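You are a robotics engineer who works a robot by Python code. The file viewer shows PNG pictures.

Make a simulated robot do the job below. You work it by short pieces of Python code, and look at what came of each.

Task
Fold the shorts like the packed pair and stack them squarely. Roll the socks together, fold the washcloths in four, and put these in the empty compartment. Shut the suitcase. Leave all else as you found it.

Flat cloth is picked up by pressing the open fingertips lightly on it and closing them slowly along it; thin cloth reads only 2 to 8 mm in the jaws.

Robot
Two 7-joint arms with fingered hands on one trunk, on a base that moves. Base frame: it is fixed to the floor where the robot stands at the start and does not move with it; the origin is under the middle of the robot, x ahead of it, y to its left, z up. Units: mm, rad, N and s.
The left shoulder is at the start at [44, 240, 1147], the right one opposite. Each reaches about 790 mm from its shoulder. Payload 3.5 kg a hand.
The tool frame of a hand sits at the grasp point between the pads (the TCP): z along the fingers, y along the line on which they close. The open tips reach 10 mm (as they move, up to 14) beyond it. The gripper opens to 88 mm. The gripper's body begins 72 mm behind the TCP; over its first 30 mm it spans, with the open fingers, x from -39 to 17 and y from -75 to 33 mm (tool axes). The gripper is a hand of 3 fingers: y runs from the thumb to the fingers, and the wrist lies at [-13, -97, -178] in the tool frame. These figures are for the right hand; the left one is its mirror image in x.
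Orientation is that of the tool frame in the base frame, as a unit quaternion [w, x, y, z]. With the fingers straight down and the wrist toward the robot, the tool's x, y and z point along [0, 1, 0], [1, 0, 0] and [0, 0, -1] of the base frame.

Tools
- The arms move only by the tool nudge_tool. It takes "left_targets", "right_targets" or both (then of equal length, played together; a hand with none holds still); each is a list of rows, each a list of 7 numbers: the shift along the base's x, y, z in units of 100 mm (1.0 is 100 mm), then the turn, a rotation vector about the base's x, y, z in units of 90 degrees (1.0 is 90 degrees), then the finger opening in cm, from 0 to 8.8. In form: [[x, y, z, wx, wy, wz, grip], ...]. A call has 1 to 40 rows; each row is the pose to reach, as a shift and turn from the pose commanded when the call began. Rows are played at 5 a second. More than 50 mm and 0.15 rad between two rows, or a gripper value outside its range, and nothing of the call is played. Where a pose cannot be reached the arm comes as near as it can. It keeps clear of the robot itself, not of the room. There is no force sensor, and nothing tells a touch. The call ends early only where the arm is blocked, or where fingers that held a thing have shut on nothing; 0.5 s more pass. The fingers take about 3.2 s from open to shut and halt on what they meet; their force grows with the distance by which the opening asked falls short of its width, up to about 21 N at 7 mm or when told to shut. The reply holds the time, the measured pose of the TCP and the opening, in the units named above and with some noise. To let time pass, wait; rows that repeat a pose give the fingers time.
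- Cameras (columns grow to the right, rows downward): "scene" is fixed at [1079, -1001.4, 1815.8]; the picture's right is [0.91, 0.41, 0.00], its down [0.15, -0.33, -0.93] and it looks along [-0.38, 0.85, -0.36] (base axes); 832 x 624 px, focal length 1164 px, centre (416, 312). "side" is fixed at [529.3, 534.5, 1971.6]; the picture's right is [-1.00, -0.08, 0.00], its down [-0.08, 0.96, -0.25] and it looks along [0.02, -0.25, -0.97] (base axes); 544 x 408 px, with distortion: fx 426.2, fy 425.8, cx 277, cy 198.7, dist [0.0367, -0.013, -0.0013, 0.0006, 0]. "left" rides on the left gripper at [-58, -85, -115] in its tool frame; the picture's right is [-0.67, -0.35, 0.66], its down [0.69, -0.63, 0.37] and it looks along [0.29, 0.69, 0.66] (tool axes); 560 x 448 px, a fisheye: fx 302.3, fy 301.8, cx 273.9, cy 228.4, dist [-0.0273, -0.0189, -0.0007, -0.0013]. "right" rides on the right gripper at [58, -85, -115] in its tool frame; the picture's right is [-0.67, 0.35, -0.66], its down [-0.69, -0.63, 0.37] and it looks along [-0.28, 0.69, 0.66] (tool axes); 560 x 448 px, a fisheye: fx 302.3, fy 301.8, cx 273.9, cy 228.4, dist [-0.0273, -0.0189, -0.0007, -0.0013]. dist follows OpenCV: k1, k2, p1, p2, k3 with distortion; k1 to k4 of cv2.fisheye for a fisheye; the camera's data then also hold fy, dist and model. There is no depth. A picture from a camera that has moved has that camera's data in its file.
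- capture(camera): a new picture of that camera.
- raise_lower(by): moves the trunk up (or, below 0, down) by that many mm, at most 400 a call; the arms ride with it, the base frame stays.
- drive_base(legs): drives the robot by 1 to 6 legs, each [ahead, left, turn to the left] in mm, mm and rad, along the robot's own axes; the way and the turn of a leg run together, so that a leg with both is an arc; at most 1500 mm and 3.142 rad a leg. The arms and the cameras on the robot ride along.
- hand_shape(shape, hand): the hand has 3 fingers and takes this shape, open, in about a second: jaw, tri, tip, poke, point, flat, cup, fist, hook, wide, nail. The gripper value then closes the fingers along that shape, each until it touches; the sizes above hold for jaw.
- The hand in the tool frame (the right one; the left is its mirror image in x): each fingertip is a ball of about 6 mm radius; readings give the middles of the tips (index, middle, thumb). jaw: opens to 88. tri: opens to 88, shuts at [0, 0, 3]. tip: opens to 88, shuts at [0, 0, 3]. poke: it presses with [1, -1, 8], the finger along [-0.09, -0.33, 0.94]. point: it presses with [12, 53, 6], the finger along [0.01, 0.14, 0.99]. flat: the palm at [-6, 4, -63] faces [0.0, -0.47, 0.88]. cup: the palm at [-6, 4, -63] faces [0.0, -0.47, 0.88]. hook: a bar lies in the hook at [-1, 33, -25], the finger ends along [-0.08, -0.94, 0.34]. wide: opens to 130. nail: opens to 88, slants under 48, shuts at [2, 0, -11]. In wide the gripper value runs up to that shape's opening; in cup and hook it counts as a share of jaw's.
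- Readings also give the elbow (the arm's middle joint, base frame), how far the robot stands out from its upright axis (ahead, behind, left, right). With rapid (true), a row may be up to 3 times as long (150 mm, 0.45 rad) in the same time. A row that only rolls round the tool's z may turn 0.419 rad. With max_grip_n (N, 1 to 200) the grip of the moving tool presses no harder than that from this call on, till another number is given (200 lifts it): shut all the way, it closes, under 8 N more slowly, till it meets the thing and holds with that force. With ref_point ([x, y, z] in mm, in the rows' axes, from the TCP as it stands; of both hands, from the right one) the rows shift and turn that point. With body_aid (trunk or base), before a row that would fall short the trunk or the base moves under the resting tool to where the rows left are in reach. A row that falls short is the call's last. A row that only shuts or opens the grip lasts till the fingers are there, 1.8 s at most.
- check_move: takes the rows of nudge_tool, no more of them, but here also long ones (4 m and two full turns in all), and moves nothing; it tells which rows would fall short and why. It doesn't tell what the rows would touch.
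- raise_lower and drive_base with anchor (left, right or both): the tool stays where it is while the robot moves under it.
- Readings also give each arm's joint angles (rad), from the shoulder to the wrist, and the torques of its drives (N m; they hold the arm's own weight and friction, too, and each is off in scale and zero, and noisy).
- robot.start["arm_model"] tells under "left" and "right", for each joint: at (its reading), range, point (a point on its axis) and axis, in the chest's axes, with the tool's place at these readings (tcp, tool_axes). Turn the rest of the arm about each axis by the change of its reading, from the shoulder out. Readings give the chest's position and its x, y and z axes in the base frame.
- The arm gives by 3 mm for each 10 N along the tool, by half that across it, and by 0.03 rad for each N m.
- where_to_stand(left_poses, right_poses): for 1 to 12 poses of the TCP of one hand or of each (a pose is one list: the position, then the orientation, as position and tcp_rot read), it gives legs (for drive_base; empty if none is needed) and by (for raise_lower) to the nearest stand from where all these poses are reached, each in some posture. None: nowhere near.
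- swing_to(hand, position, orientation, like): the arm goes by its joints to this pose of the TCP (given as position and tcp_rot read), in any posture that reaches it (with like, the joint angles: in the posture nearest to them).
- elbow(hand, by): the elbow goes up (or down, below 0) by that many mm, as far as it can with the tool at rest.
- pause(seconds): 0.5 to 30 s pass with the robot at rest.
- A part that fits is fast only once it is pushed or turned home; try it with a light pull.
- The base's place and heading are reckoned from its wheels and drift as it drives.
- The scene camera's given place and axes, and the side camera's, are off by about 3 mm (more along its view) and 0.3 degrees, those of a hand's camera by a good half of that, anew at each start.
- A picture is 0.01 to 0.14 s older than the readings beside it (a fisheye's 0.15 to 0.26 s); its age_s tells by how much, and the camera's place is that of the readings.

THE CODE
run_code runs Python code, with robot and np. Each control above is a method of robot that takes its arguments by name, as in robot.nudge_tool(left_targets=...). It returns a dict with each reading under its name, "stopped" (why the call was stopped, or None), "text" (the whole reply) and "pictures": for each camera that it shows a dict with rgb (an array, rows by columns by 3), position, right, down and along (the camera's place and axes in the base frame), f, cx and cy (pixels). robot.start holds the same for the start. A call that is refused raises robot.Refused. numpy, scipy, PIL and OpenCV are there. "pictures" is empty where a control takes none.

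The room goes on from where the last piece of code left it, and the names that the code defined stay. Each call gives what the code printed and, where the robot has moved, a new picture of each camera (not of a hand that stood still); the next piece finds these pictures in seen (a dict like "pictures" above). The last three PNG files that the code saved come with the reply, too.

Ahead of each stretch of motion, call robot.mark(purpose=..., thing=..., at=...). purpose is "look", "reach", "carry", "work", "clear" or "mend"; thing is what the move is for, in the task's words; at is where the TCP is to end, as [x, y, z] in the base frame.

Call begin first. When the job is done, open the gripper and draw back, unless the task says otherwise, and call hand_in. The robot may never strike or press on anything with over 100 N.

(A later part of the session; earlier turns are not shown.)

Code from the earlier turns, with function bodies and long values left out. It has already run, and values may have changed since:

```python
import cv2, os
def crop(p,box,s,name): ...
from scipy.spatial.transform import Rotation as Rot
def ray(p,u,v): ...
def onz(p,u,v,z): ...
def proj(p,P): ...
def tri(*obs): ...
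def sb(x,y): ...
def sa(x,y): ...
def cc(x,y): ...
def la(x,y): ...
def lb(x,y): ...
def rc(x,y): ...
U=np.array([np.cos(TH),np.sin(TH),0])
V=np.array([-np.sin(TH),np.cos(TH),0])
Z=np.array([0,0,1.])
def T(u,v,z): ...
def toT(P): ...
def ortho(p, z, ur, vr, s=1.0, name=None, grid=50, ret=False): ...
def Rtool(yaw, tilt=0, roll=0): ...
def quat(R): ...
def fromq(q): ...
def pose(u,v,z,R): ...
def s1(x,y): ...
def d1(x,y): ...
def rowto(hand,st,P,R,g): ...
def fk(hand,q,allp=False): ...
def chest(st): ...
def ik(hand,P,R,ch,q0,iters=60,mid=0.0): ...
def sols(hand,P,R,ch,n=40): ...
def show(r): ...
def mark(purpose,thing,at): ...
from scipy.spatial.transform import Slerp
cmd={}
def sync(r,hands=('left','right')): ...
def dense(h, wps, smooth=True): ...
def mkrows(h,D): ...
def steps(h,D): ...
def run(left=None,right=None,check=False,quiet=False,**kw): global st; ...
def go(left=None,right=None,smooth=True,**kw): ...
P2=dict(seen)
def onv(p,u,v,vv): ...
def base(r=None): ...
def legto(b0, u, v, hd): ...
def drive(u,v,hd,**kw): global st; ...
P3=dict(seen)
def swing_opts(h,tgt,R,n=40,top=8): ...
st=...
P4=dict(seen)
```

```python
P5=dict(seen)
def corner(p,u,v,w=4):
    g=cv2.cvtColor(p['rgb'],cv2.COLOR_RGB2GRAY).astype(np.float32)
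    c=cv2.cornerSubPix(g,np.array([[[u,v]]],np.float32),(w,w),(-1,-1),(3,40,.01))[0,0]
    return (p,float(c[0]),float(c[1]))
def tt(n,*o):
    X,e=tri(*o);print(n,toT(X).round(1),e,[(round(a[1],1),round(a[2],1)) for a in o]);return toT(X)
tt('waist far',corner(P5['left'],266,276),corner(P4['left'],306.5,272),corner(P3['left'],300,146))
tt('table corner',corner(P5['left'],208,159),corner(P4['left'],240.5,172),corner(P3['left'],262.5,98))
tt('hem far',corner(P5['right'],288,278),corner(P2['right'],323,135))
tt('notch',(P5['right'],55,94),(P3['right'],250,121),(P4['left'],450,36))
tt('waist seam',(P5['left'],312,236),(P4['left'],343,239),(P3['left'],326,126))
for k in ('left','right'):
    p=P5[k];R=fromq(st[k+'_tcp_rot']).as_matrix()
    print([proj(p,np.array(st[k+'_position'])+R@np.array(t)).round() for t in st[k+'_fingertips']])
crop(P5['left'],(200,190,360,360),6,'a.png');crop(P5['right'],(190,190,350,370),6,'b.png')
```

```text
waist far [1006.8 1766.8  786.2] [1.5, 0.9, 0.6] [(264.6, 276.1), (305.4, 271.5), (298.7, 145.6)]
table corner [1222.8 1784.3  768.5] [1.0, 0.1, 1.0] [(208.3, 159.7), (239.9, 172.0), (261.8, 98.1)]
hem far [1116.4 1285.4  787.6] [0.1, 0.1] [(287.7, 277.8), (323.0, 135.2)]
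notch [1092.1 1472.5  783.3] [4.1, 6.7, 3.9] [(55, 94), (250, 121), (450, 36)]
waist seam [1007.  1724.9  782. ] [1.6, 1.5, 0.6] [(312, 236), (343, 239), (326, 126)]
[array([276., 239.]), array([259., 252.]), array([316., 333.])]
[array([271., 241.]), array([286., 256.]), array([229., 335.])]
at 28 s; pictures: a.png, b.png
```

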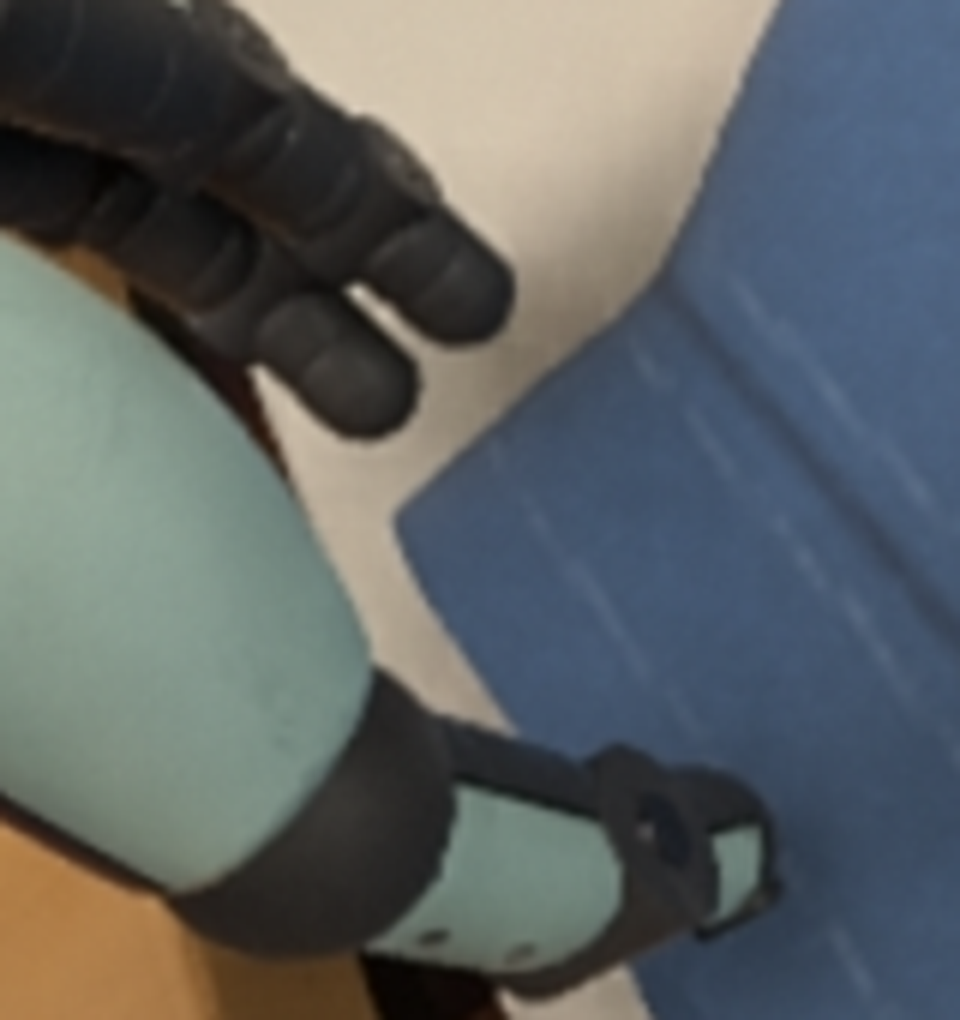

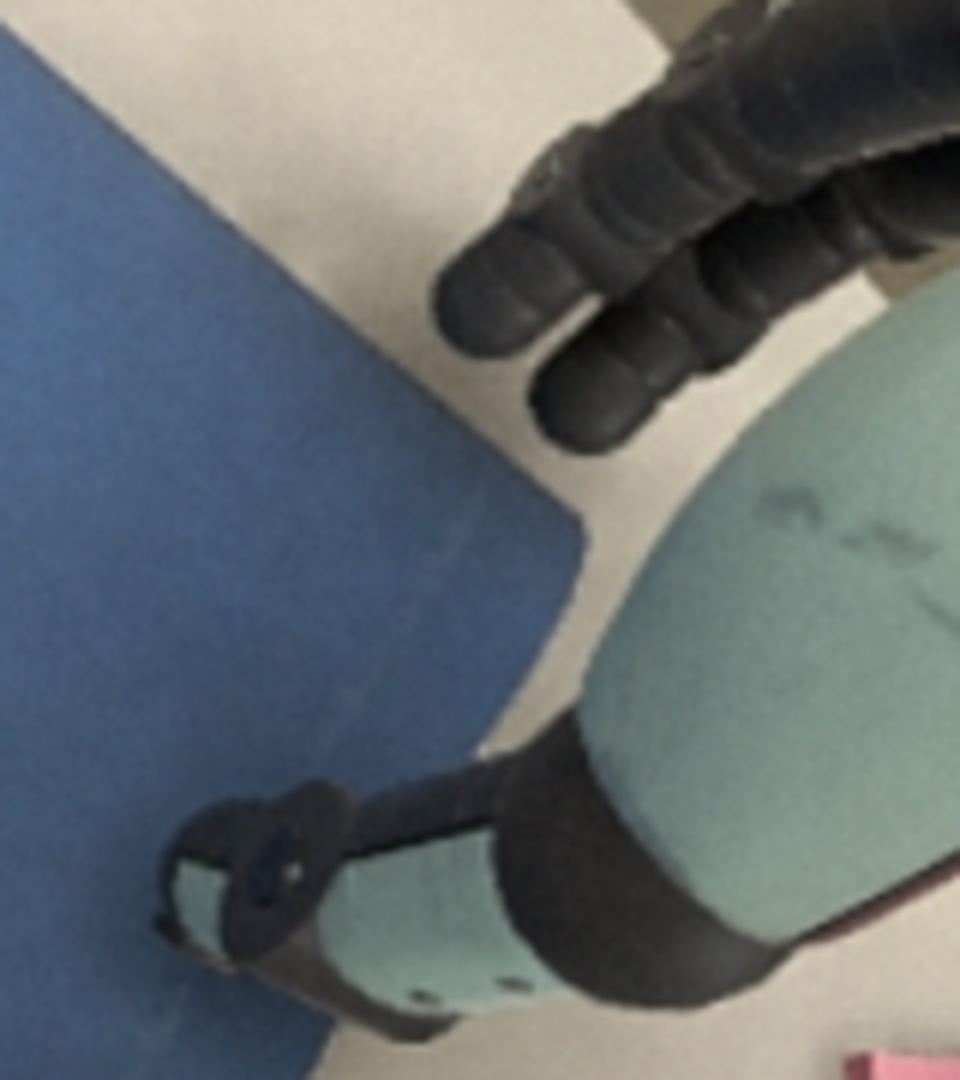

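```python
mark('reach','shorts',(967,1742,783))
go(left=[((967,1742,792),None,None,2),((967,1742,783),None,None,3)],right=[((1075,1312,792),None,None,2),((1075,1312,783),None,None,3)])
```

```text
left: T[ 966.  1741.7  791. ] y[ 1. -0.  0.] z[ 0. -0. -1.] open 49.3 el[ 617. 1918.  956.] q[ 1.98  1.09 -1.26  1.48  1.61 -1.36  1.18]
    tips [[-5.0, 30.3, 3.0], [8.8, 32.1, 2.7], [-0.5, -30.1, 2.5]] tq [5.56, 1.51, -0.4, 0.35, 0.83, -0.62, -0.21]
right: T[1072.9 1312.1  790.3] y[ 1. -0.  0.] z[ 0.  0. -1.] open 49.9 el[ 717. 1142.  952.] q[ 1.96  1.11 -1.26  1.2   1.61 -1.35  1.13]
    tips [[4.7, 30.4, 3.2], [-8.8, 30.7, 3.5], [0.1, -31.5, 3.2]] tq [9.1, 3.52, 1.88, -0.6, 0.44, -0.64, -0.26]
base [ 243. 1477.] hd 7.7 chest [ 368. 1493.  918.] bow 28.5 travel [-25.0, 429.0] t 29.1
left joints allow a turn about the tool's z of: [1.222, -1.571]
right joints allow a turn about the tool's z of: [1.047, -0.873]
at 29 s; pictures: scene, right, left, side
```

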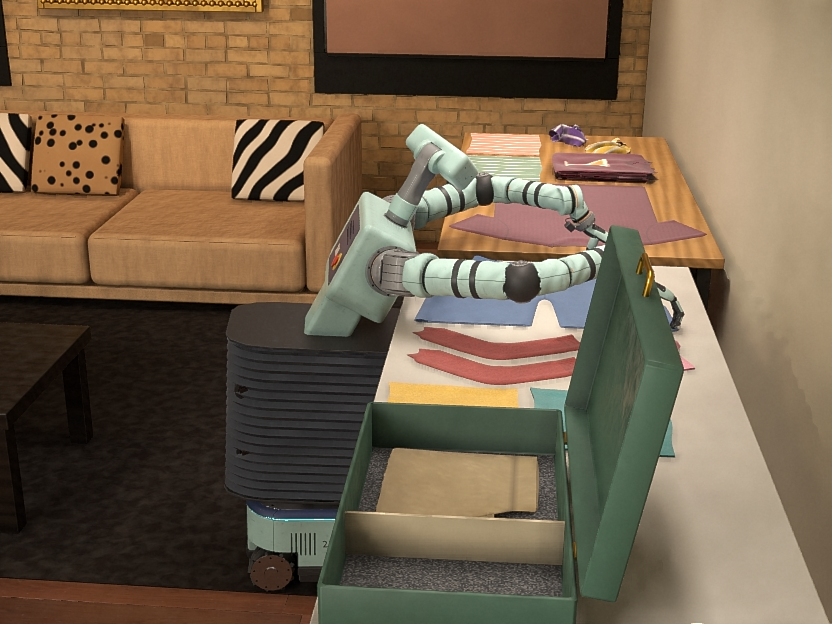

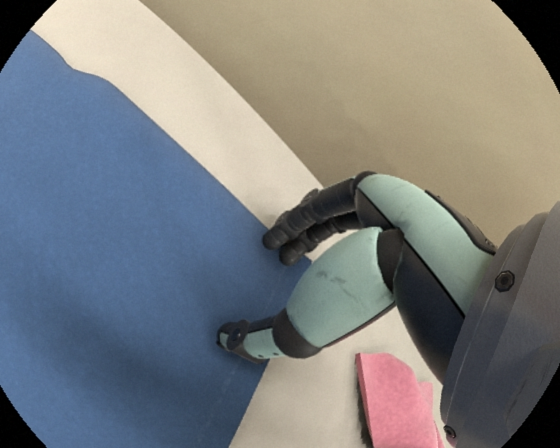

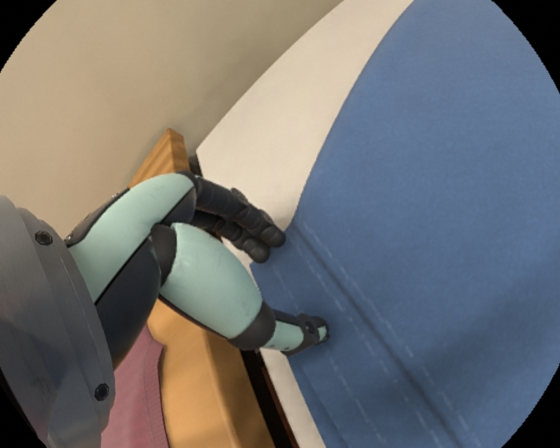

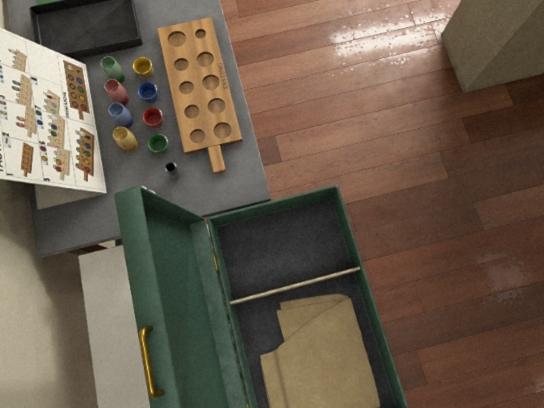

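```python
def tipJ(h,r,tip):
    c,C=chest(r);p,Rt,pts,axs=fk(h,r[h+'_joint angles'],True)
    x=p+Rt@np.array(tip)
    J=np.cross(axs,(x-pts)/1000)@C.T   # 7x3, base axes
    return J@np.stack([U,V,Z],1)
pre={'left':[15.03,3.58,7.32,-1.14,-0.24,0.12,0.04],'right':[21.23,4.41,6.62,-0.86,-0.19,0.18,0.02]}
W=np.array([1/1.5,1/1.5,1/1,1/1,1/.1,1/.1,1/.05])
for h in ('left','right'):
    dt=np.array(st[h+'_joint torques'])-pre[h]
    Jt=tipJ(h,st,[0,-31,10]);Jf=tipJ(h,st,[0,31,10])
    for nm,A in [('thumb',Jt),('finger',Jf),('both',np.c_[Jt,Jf[:,2]])]:
        x,res,_,_=np.linalg.lstsq(-A*W[:,None],dt*W,rcond=None);print(h,nm,x.round(1),res.round(1))
P6=dict(seen)
crop(P6['left'],(200,190,360,360),6,'a.png');crop(P6['right'],(190,190,350,370),6,'b.png');crop(P6['scene'],(640,270,710,345),10,'c.png')
```

```text
left thumb [ 3.4 -0.  18.4] [4.]
left finger [-1.8  0.2 17.4] [10.2]
left both [  8.4   0.1  35.6 -16.4] [2.1]
right thumb [ 1.8  0.9 17.2] [7.2]
right finger [-3.2  0.7 16.5] [17.6]
right both [  5.3   0.8  29.4 -11.8] [6.2]
at 29 s; pictures: a.png, b.png, c.png
```

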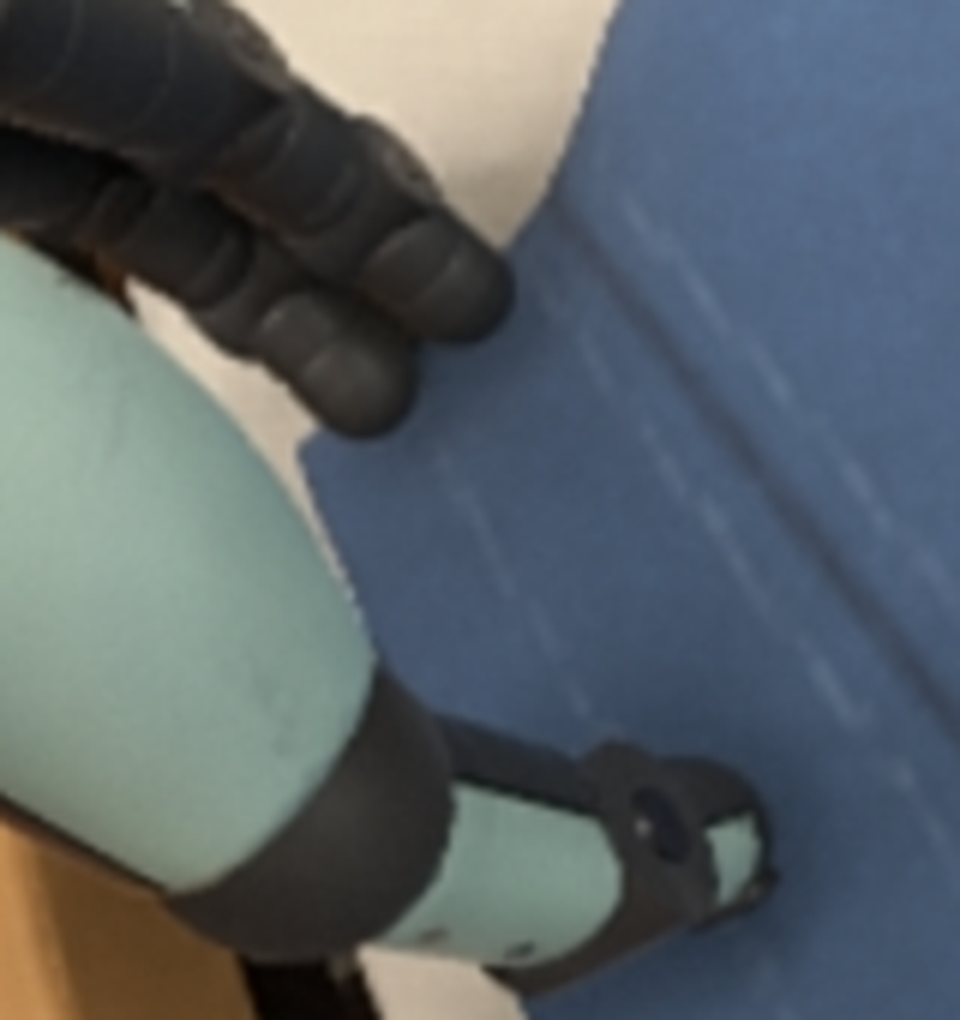

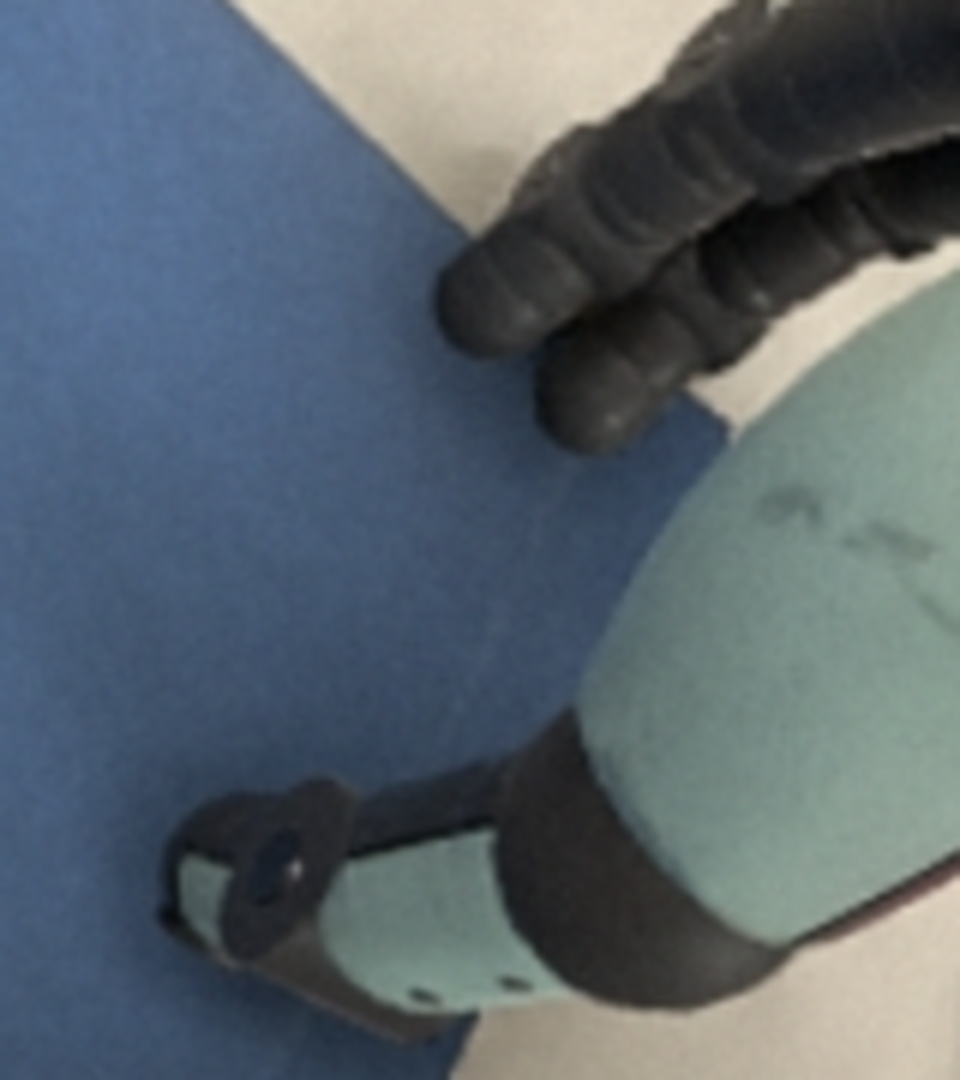

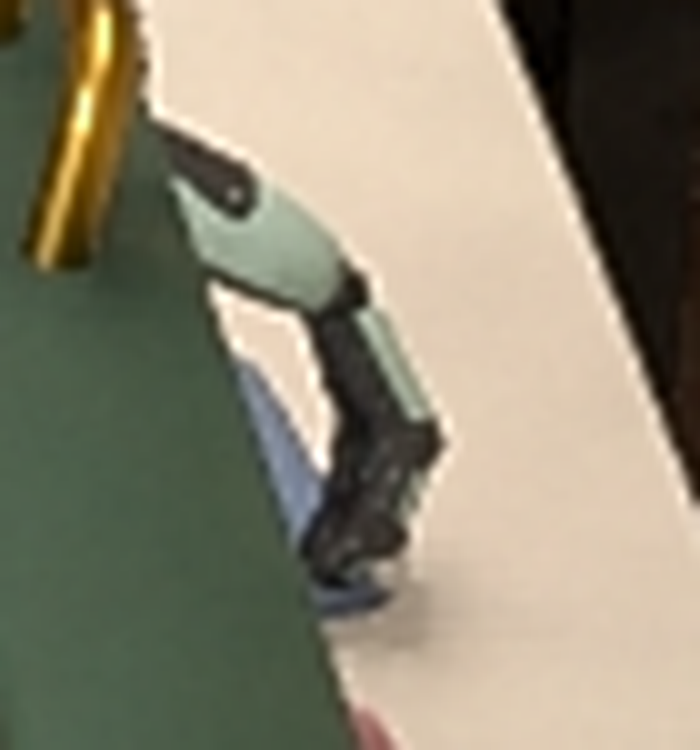

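```python
mark('work','shorts',(945,1742,788))
def pinchD(h,g0,zc,R=None,keep=1.0,step=0.4,hold=3,zend=None):
    # close from g0 to 0; keep=+1 thumb stays, -1 fingers stay, 0 symmetric
    p0,R0,_=cmd[h];R=R or R0
    y=toT(R.as_matrix()[:,1]);y[2]=0;y/=np.linalg.norm(y)
    gs=list(np.arange(g0-step,1.19,-step))+[0.0]*hold
    D=[];n0=len(gs)-hold
    for i,g in enumerate(gs):
        geff=g if i<n0 else max(gs[n0-1]-0.5*(i-n0+1),0.4)
        s=min(1,(i+1)/2)
        p=np.array(p0)-y*keep*(g0-geff)*5;p[2]=p0[2]+(zc-p0[2])*s
        if zend is not None: p[2]+=(zend-zc)*(i+1)/len(gs)
        D.append((p,Slerp([0,1],Rot.concatenate([R0,R]))(s),float(g)))
    return D
run(pinchD('left',5.0,788,Rtool(0,-2),hold=4),pinchD('right',5.0,787.5,Rtool(0,-2),hold=4))
```

```text
left: T[ 943.8 1741.8  791. ] y[ 1.   -0.   -0.03] z[-0.03 -0.   -1.  ] open 11.3 el[ 607. 1929.  961.] q[ 1.99  1.14 -1.26  1.58  1.66 -1.41  1.24]
    tips [[-3.8, 11.6, 3.1], [8.6, 10.7, 1.8], [-0.8, -2.7, -0.6]] tq [11.27, 3.04, 4.77, -1.11, -0.11, -0.25, 0.0]
right: T[1051.1 1312.2  790.5] y[ 1.    0.01 -0.03] z[-0.03 -0.   -1.  ] open 8.3 el[ 709. 1127.  956.] q[ 1.96  1.17 -1.26  1.32  1.65 -1.41  1.2 ]
    tips [[2.3, 10.4, 1.5], [-8.9, 6.7, 0.9], [-0.1, -3.1, 0.0]] tq [16.01, 4.56, 5.19, -1.3, -0.09, -0.33, -0.12]
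base [ 243. 1477.] hd 7.7 chest [ 371. 1494.  917.] bow 28.8 travel [-25.0, 429.0] t 32.2
left joints allow a turn about the tool's z of: [1.396, -1.745]
right joints allow a turn about the tool's z of: [1.222, -1.047]
at 32 s; pictures: scene, right, left, side
```

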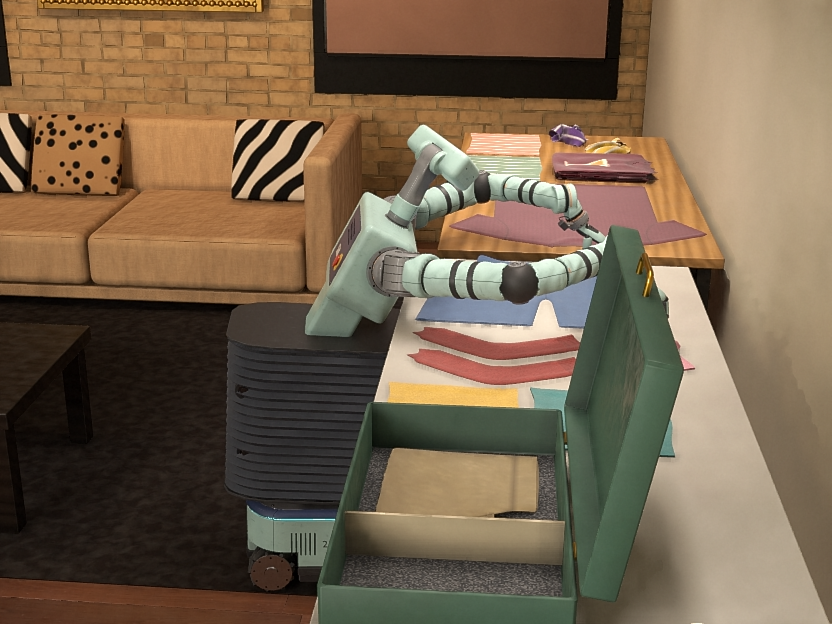

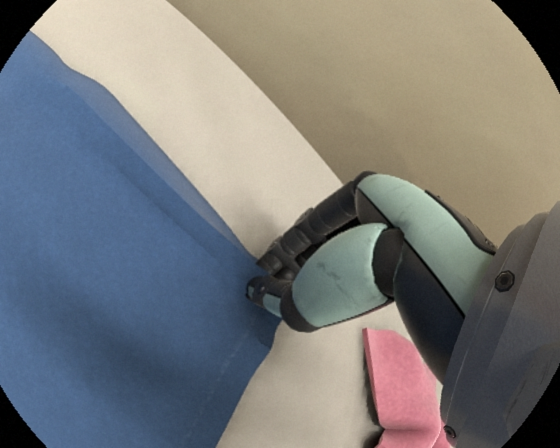

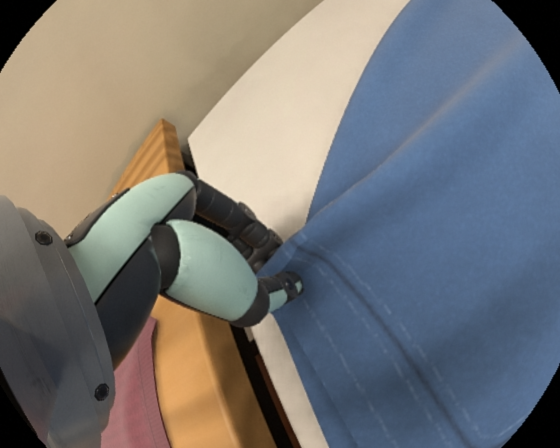

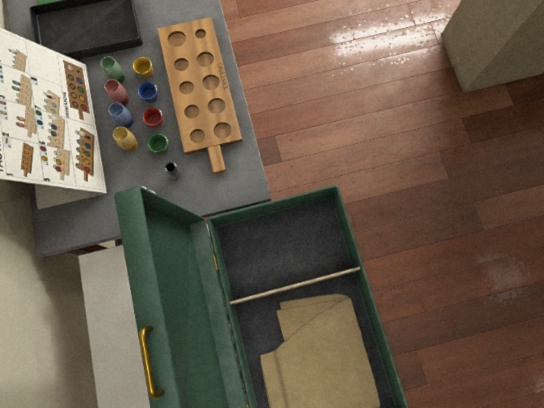

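```python
def arc(u0,v,r,th,k,z0=788): 
    t=np.radians(th);return (u0+r*k*np.cos(t),v,z0+r*k*np.sin(t))
wl=[(arc(809,1742,133,th,k),Rtool(0,t),0,n) for th,k,t,n in [(20,.95,0,3),(50,.86,3,4),(80,.82,6,4),(108,.82,10,4)]]
wr=[(arc(805,1312,245,th,k),Rtool(0,t),0,n) for th,k,t,n in [(20,.95,0,3),(50,.86,3,4),(80,.82,6,4),(108,.82,10,4)]]
print(np.round([w[0] for w in wl]),np.round([w[0] for w in wr]))
r=go(left=wl,right=wr,check=True)
if 'every row' in r['text']:
    mark('work','shorts',wr[-1][0]);go(left=wl,right=wr)
```

```text
[[ 928. 1742.  831.]
 [ 883. 1742.  876.]
 [ 828. 1742.  895.]
 [ 775. 1742.  892.]] [[1024. 1312.  868.]
 [ 940. 1312.  949.]
 [ 840. 1312.  986.]
 [ 743. 1312.  979.]]
left 15 rows; max step [19.051  0.017]
right 15 rows; max step [35.088  0.017]
every row is in reach
left: T[ 774.9 1742.5  891.5] y[0.98 0.   0.17] z[ 0.17 -0.   -0.98] open 10.6 el[ 483. 1998. 1015.] q[ 2.18  1.62 -1.17  2.35  1.78 -1.57  1.66]
    tips [[-4.1, 12.0, 3.2], [8.9, 10.3, 2.1], [-1.7, -2.7, 0.1]] tq [7.84, 1.26, 5.58, -3.66, -0.61, -0.15, 0.15]
right: T[ 743.3 1311.9  979.1] y[0.98 0.   0.17] z[ 0.17 -0.   -0.98] open 7.0 el[ 568. 1026. 1049.] q[ 2.62  1.72 -1.17  2.4   2.38 -2.13  2.09]
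    tips [[1.4, 10.6, 3.2], [-10.3, 6.1, 1.2], [-0.1, -3.1, 0.0]] tq [7.21, -3.48, 4.05, -3.86, -0.36, -0.41, -0.08]
base [ 243. 1477.] hd 7.7 chest [ 370. 1494.  917.] bow 28.7 travel [-25.0, 429.0] t 35.9
left joints allow a turn about the tool's z of: [1.92, -1.222]
right joints allow a turn about the tool's z of: [0.524, -1.571]
at 36 s; pictures: scene, right, left, side
```

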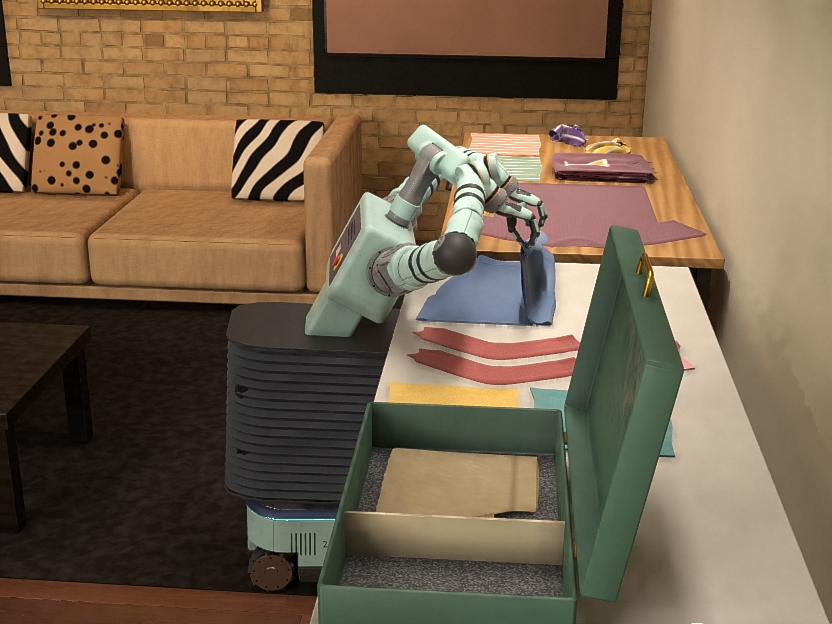

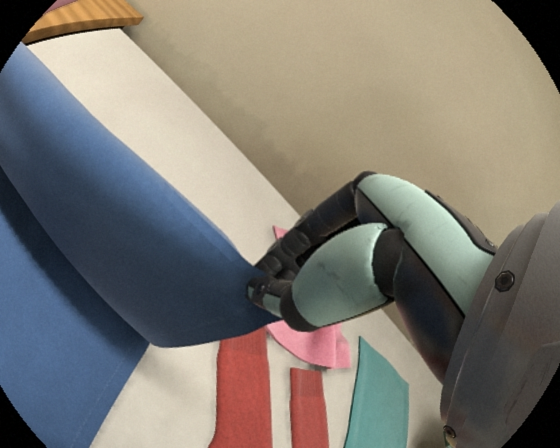

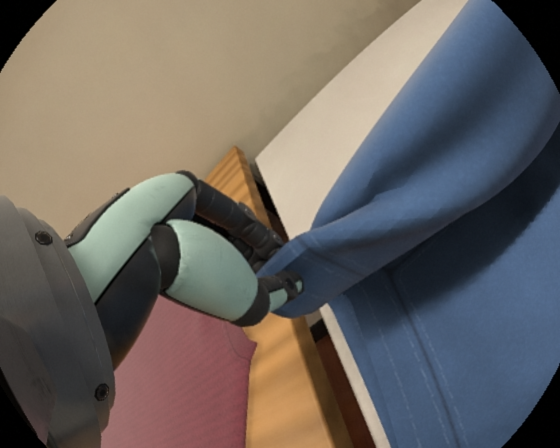

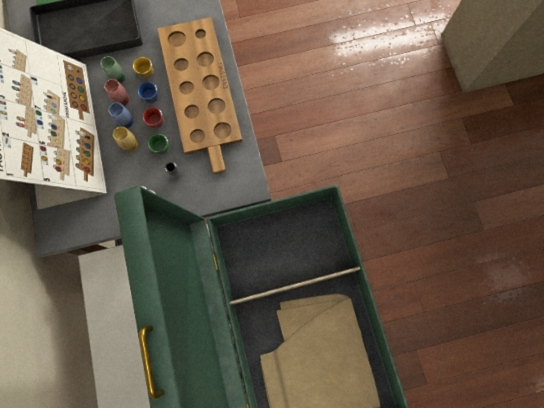

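```python
crop(seen['scene'],(400,190,620,350),6,'a.png')
drive(15,1505,0,anchor='both')
```

```text
leg [-225.569   43.016   -0.134]
left: T[ 773.9 1747.3  892.3] y[0.99 0.   0.17] z[ 0.17 -0.   -0.99] open 10.6 el[ 415. 1925.  987.] q[ 2.08  1.24 -1.23  1.48  1.6  -1.38  1.19]
    tips [[-4.1, 12.0, 3.2], [8.9, 10.3, 2.1], [-1.7, -2.7, 0.1]] tq [13.54, 3.17, 7.01, -1.77, -0.44, 0.01, 0.11]
right: T[ 744.4 1317.8  980.1] y[0.99 0.01 0.17] z[ 0.17  0.   -0.99] open 7.0 el[ 424. 1116. 1028.] q[ 2.28  1.17 -1.2   1.46  1.77 -1.65  1.32]
    tips [[1.4, 10.6, 3.2], [-10.3, 6.1, 1.2], [-0.1, -3.1, 0.0]] tq [17.71, 2.26, 6.91, -1.83, -0.4, 0.06, 0.0]
base [  16. 1502.] hd 0.4 chest [ 131. 1506.  920.] bow 28.0 travel [-25.0, 430.0] t 42.0
at 42 s; pictures: scene, right, left, side, a.png
```

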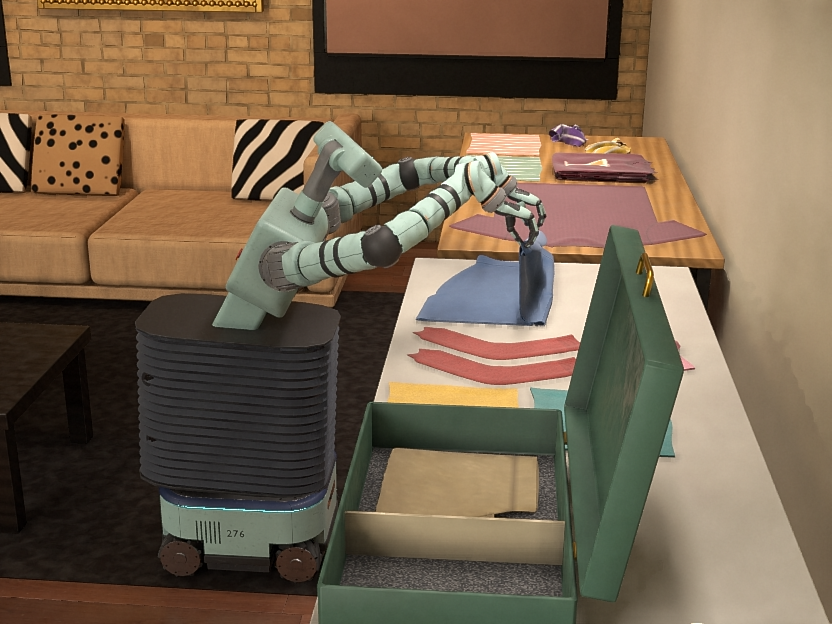

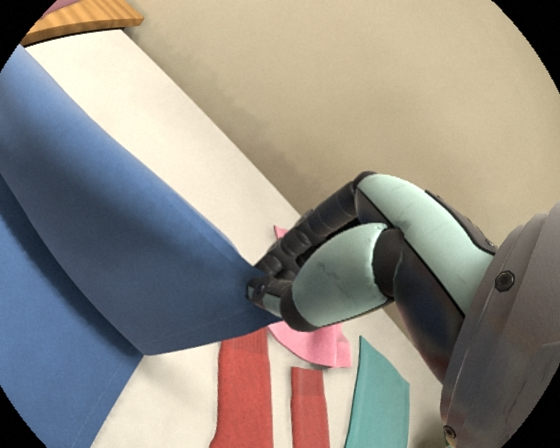

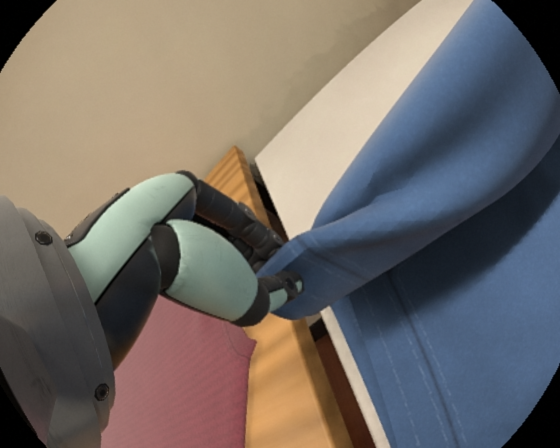

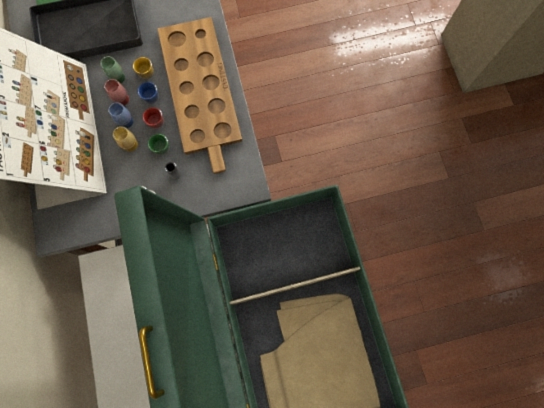

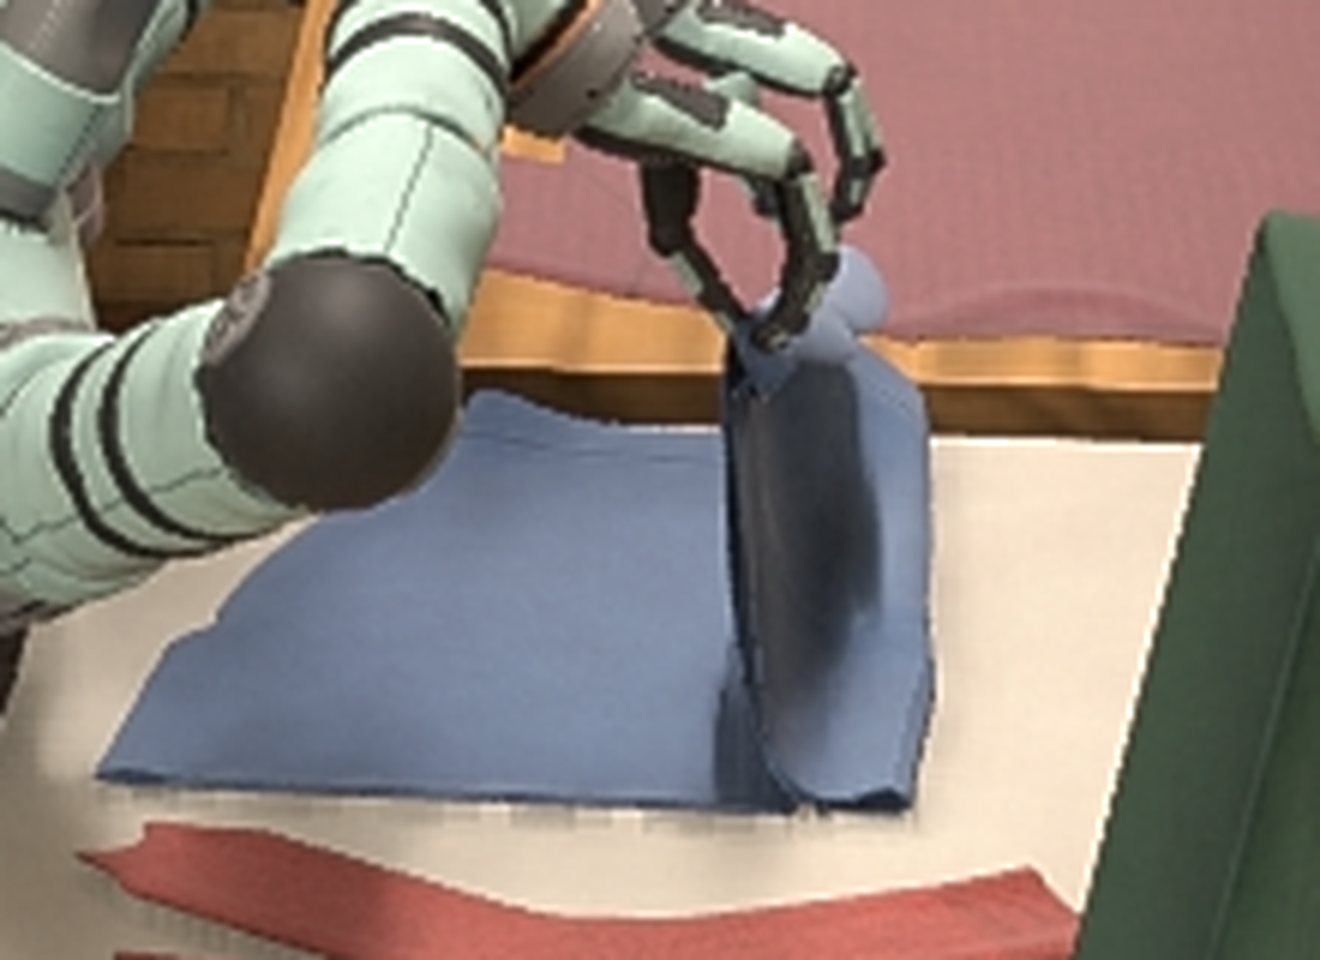

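```python
wl=[((738,1745,878),Rtool(0,18),0,3),((705,1744,845),Rtool(0,28),0,4),((686,1743,815),Rtool(0,35),0,4)]
wr=[((675,1316,950),Rtool(0,18),0,3),((612,1315,880),Rtool(0,28),0,4),((574,1314,815),Rtool(0,35),0,4)]
r=go(left=wl,right=wr,check=True)
if 'every row' in r['text']:
    mark('work','shorts',wr[-1][0]);go(left=wl,right=wr)
    crop(st['pictures']['scene'] if 'scene' in st['pictures'] else robot.capture(camera='scene')['pictures']['scene'],(400,190,620,350),6,'a.png')
```

```text
left 11 rows; max step [16.119  0.047]
right 11 rows; max step [31.473  0.047]
right hand would fall short: row 9, 10, 11 (row 9: joint 4 at its end (1 is at the shoulder); short by 17.0 mm and 0.017 rad; another posture of the arm reaches the last pose; with body_aid the robot looks for a place from which the rows are in reach)
at 43 s; pictures: scene, side
```

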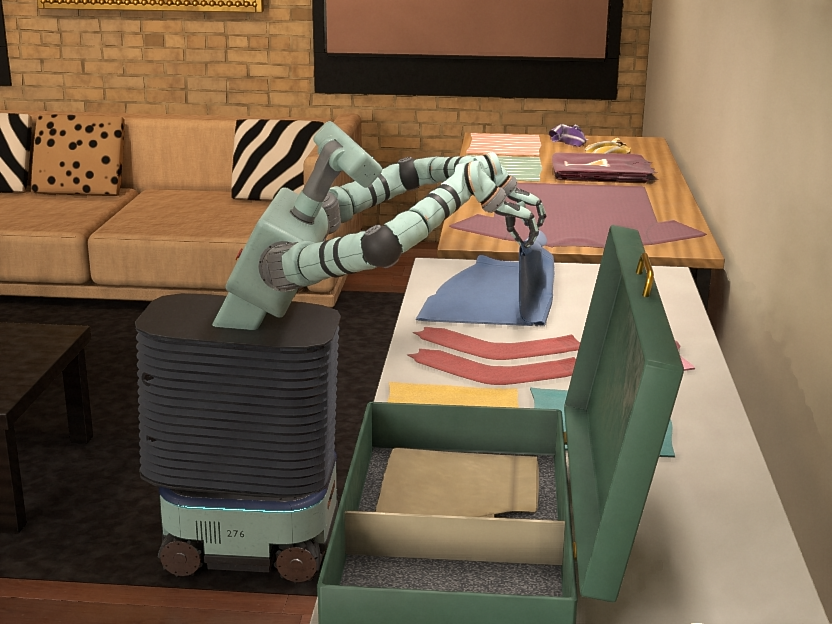

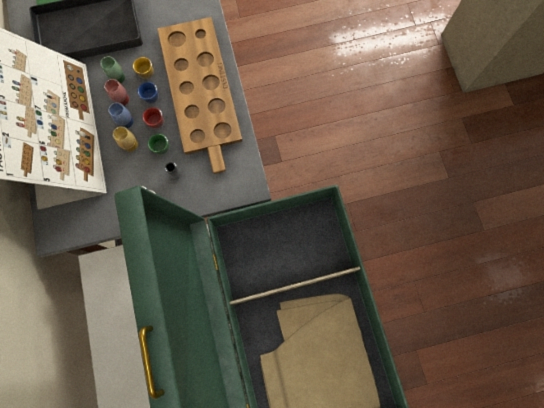

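```python
mark('work','shorts',wr[-1][0])
st=robot.raise_lower(by=150,anchor='both');show(st);sync(st)
r=go(left=wl,right=wr,check=True)
def cap(c): return robot.capture(camera=c)['pictures'][c]
if 'every row' in r['text']:
    go(left=wl,right=wr)
    crop(cap('scene'),(400,190,620,350),6,'a.png')
```

```text
left: T[ 774.4 1746.7  890.6] y[0.99 0.   0.17] z[ 0.17 -0.   -0.99] open 10.6 el[ 382. 1871. 1092.] q[ 1.58  0.86 -1.39  1.05  1.32 -0.86  1.02]
    tips [[-4.1, 12.0, 3.2], [8.9, 10.3, 2.1], [-1.7, -2.7, 0.1]] tq [17.83, 5.54, 6.51, -1.07, -0.32, 0.03, 0.17]
right: T[ 745.3 1317.5  977.9] y[0.99 0.01 0.17] z[ 0.17  0.   -0.99] open 7.0 el[ 380. 1135. 1139.] q[ 1.72  0.94 -1.36  1.29  1.39 -1.13  1.23]
    tips [[1.4, 10.6, 3.2], [-10.3, 6.1, 1.2], [-0.1, -3.1, 0.0]] tq [22.2, 6.19, 7.52, -1.4, -0.26, -0.01, 0.01]
base [  16. 1502.] hd 0.4 chest [  54. 1505. 1099.] bow 12.2 travel [-175.0, 280.0] t 45.7
left 11 rows; max step [16.099  0.048]
right 11 rows; max step [31.541  0.048]
every row is in reach
left: T[ 684.9 1742.4  817. ] y[ 0.82 -0.    0.57] z[ 0.57  0.   -0.82] open 10.1 el[ 309. 1946. 1003.] q[ 1.09  1.02 -1.22  1.66  0.08 -0.99  1.98]
    tips [[-2.0, 11.8, 2.6], [9.0, 10.7, 2.7], [-0.9, -2.7, 0.5]] tq [13.15, 6.45, 7.01, 0.43, -0.43, -0.35, 0.08]
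right: T[ 572.7 1314.6  816.7] y[ 0.82 -0.    0.58] z[ 0.58  0.   -0.82] open 2.2 el[ 304. 1051. 1019.] q[ 1.12  1.11 -1.45  2.11  0.15 -1.49  2.3 ]
    tips [[8.6, 9.7, 3.5], [-8.8, 4.7, 0.9], [3.9, -1.1, 1.2]] tq [14.07, 6.93, 6.13, 0.68, -0.25, -0.4, -0.08]
base [  16. 1502.] hd 0.4 chest [  52. 1505. 1100.] bow 12.0 travel [-175.0, 280.0] t 49.0
left joints allow a turn about the tool's z of: [5.411, -2.443]
right joints allow a turn about the tool's z of: [1.92, -5.411]
at 50 s; pictures: scene, right, left, side, a.png
```

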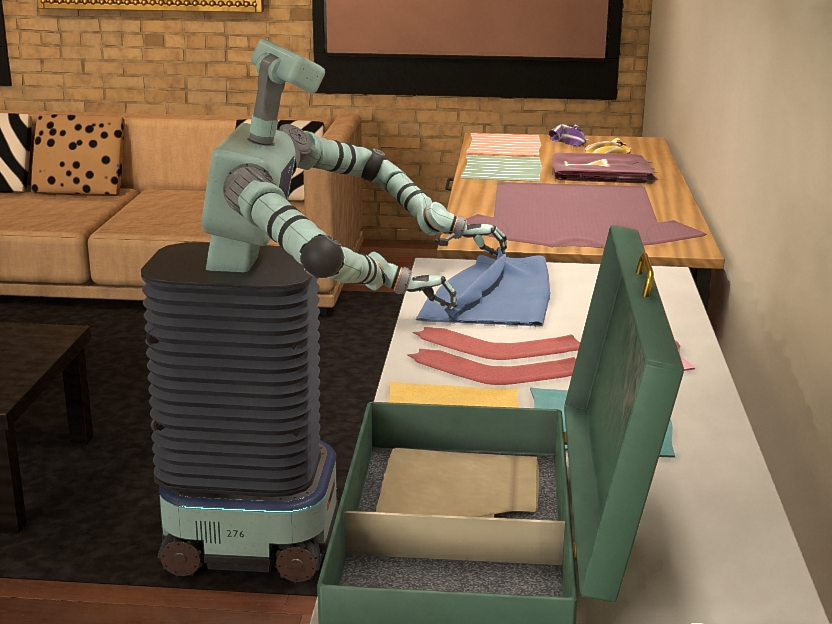

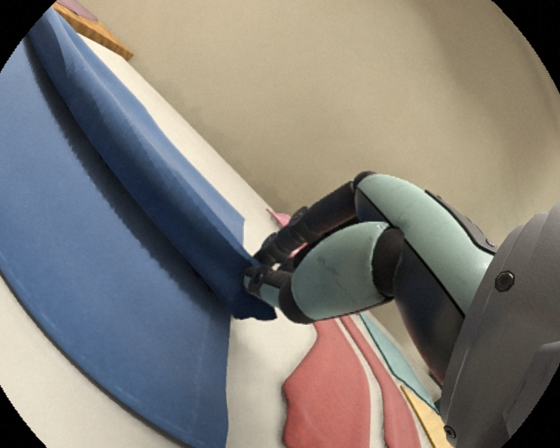

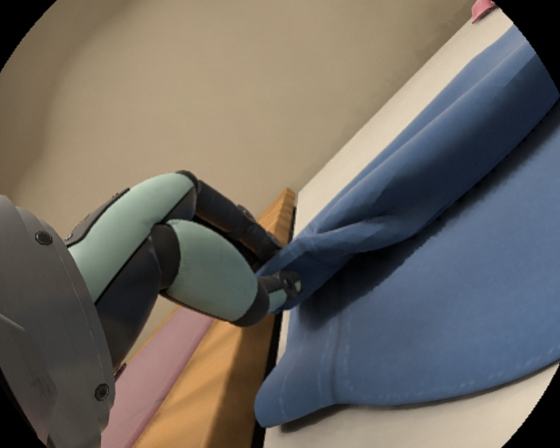

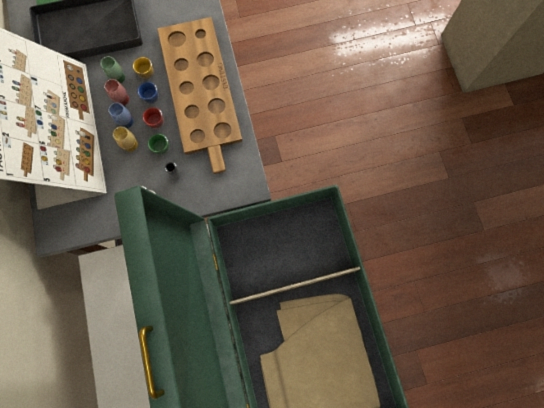

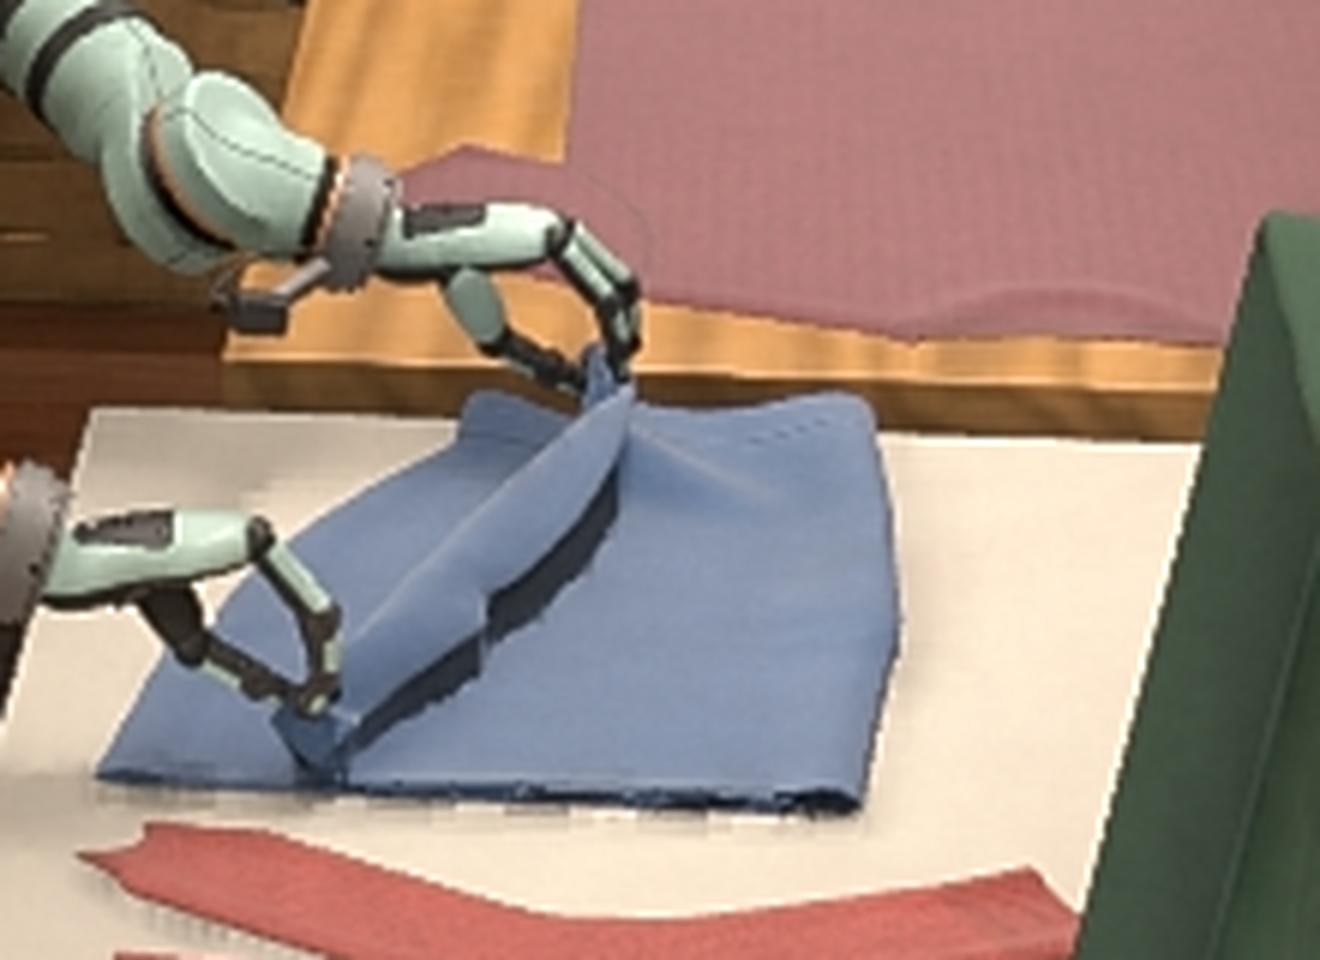

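```python
def via_tip(tip,R,g,which='f'):
    off=np.array([0,(g*5+6)*(1 if which=='f' else -1),3.0])
    return np.array(tip,float)-toT(R.as_matrix()@off)
def sweep(u0,v,du,z=803):
    W=[]
    for s,t,g,zz,n in [(0,18,2.0,z+6,3),(.25,5,3.6,z+2,3),(.6,-6,5.0,z,3),(1,-10,5.0,z,3)]:
        R=Rtool(0,t);W.append((via_tip((u0-du*s,v,zz),R,g),R,g,n))
    return W
wl=[((680,1743,812),Rtool(0,28),0,3)]+sweep(686,1743,80)+[((578,1743,850),Rtool(0,0),5.0,3)]
wr=[((553,1314,810),Rtool(0,28),0,3)]+sweep(560,1314,75)+[((462,1314,850),Rtool(0,0),5.0,3)]
r=go(left=wl,right=wr,check=True)
if 'every row' in r['text']:
    mark('clear','shorts',wr[-1][0]);go(left=wl,right=wr)
    crop(cap('scene'),(400,190,620,350),6,'a.png')
```

```text
left 18 rows; max step [18.344  0.076]
right 18 rows; max step [18.627  0.076]
every row is in reach
left: T[ 577.5 1743.6  851.8] y[1. 0. 0.] z[ 0.    0.01 -1.  ] open 49.3 el[ 305. 1970. 1110.] q[ 1.44  1.27 -1.42  1.96  1.18 -1.18  1.61]
    tips [[-4.8, 31.5, 3.0], [8.8, 30.9, 2.7], [0.1, -31.4, 2.8]] tq [12.52, 4.48, 7.21, 0.03, -0.24, -0.07, 0.11]
right: T[ 460.8 1314.2  852.8] y[ 1. -0.  0.] z[ 0.  0. -1.] open 48.2 el[ 297. 1032. 1108.] q[ 1.4   1.32 -1.42  2.42  1.13 -1.53  2.08]
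    tips [[5.3, 30.3, 4.2], [-8.2, 30.5, 4.1], [-0.6, -31.6, 2.6]] tq [13.17, 4.21, 5.89, 0.17, -0.22, -0.17, -0.03]
base [  16. 1502.] hd 0.4 chest [  51. 1505. 1100.] bow 12.0 travel [-175.0, 280.0] t 54.4
left joints allow a turn about the tool's z of: [2.618, -1.745]
right joints allow a turn about the tool's z of: [0.524, -0.873]
at 54 s; pictures: scene, right, left, side, a.png
```

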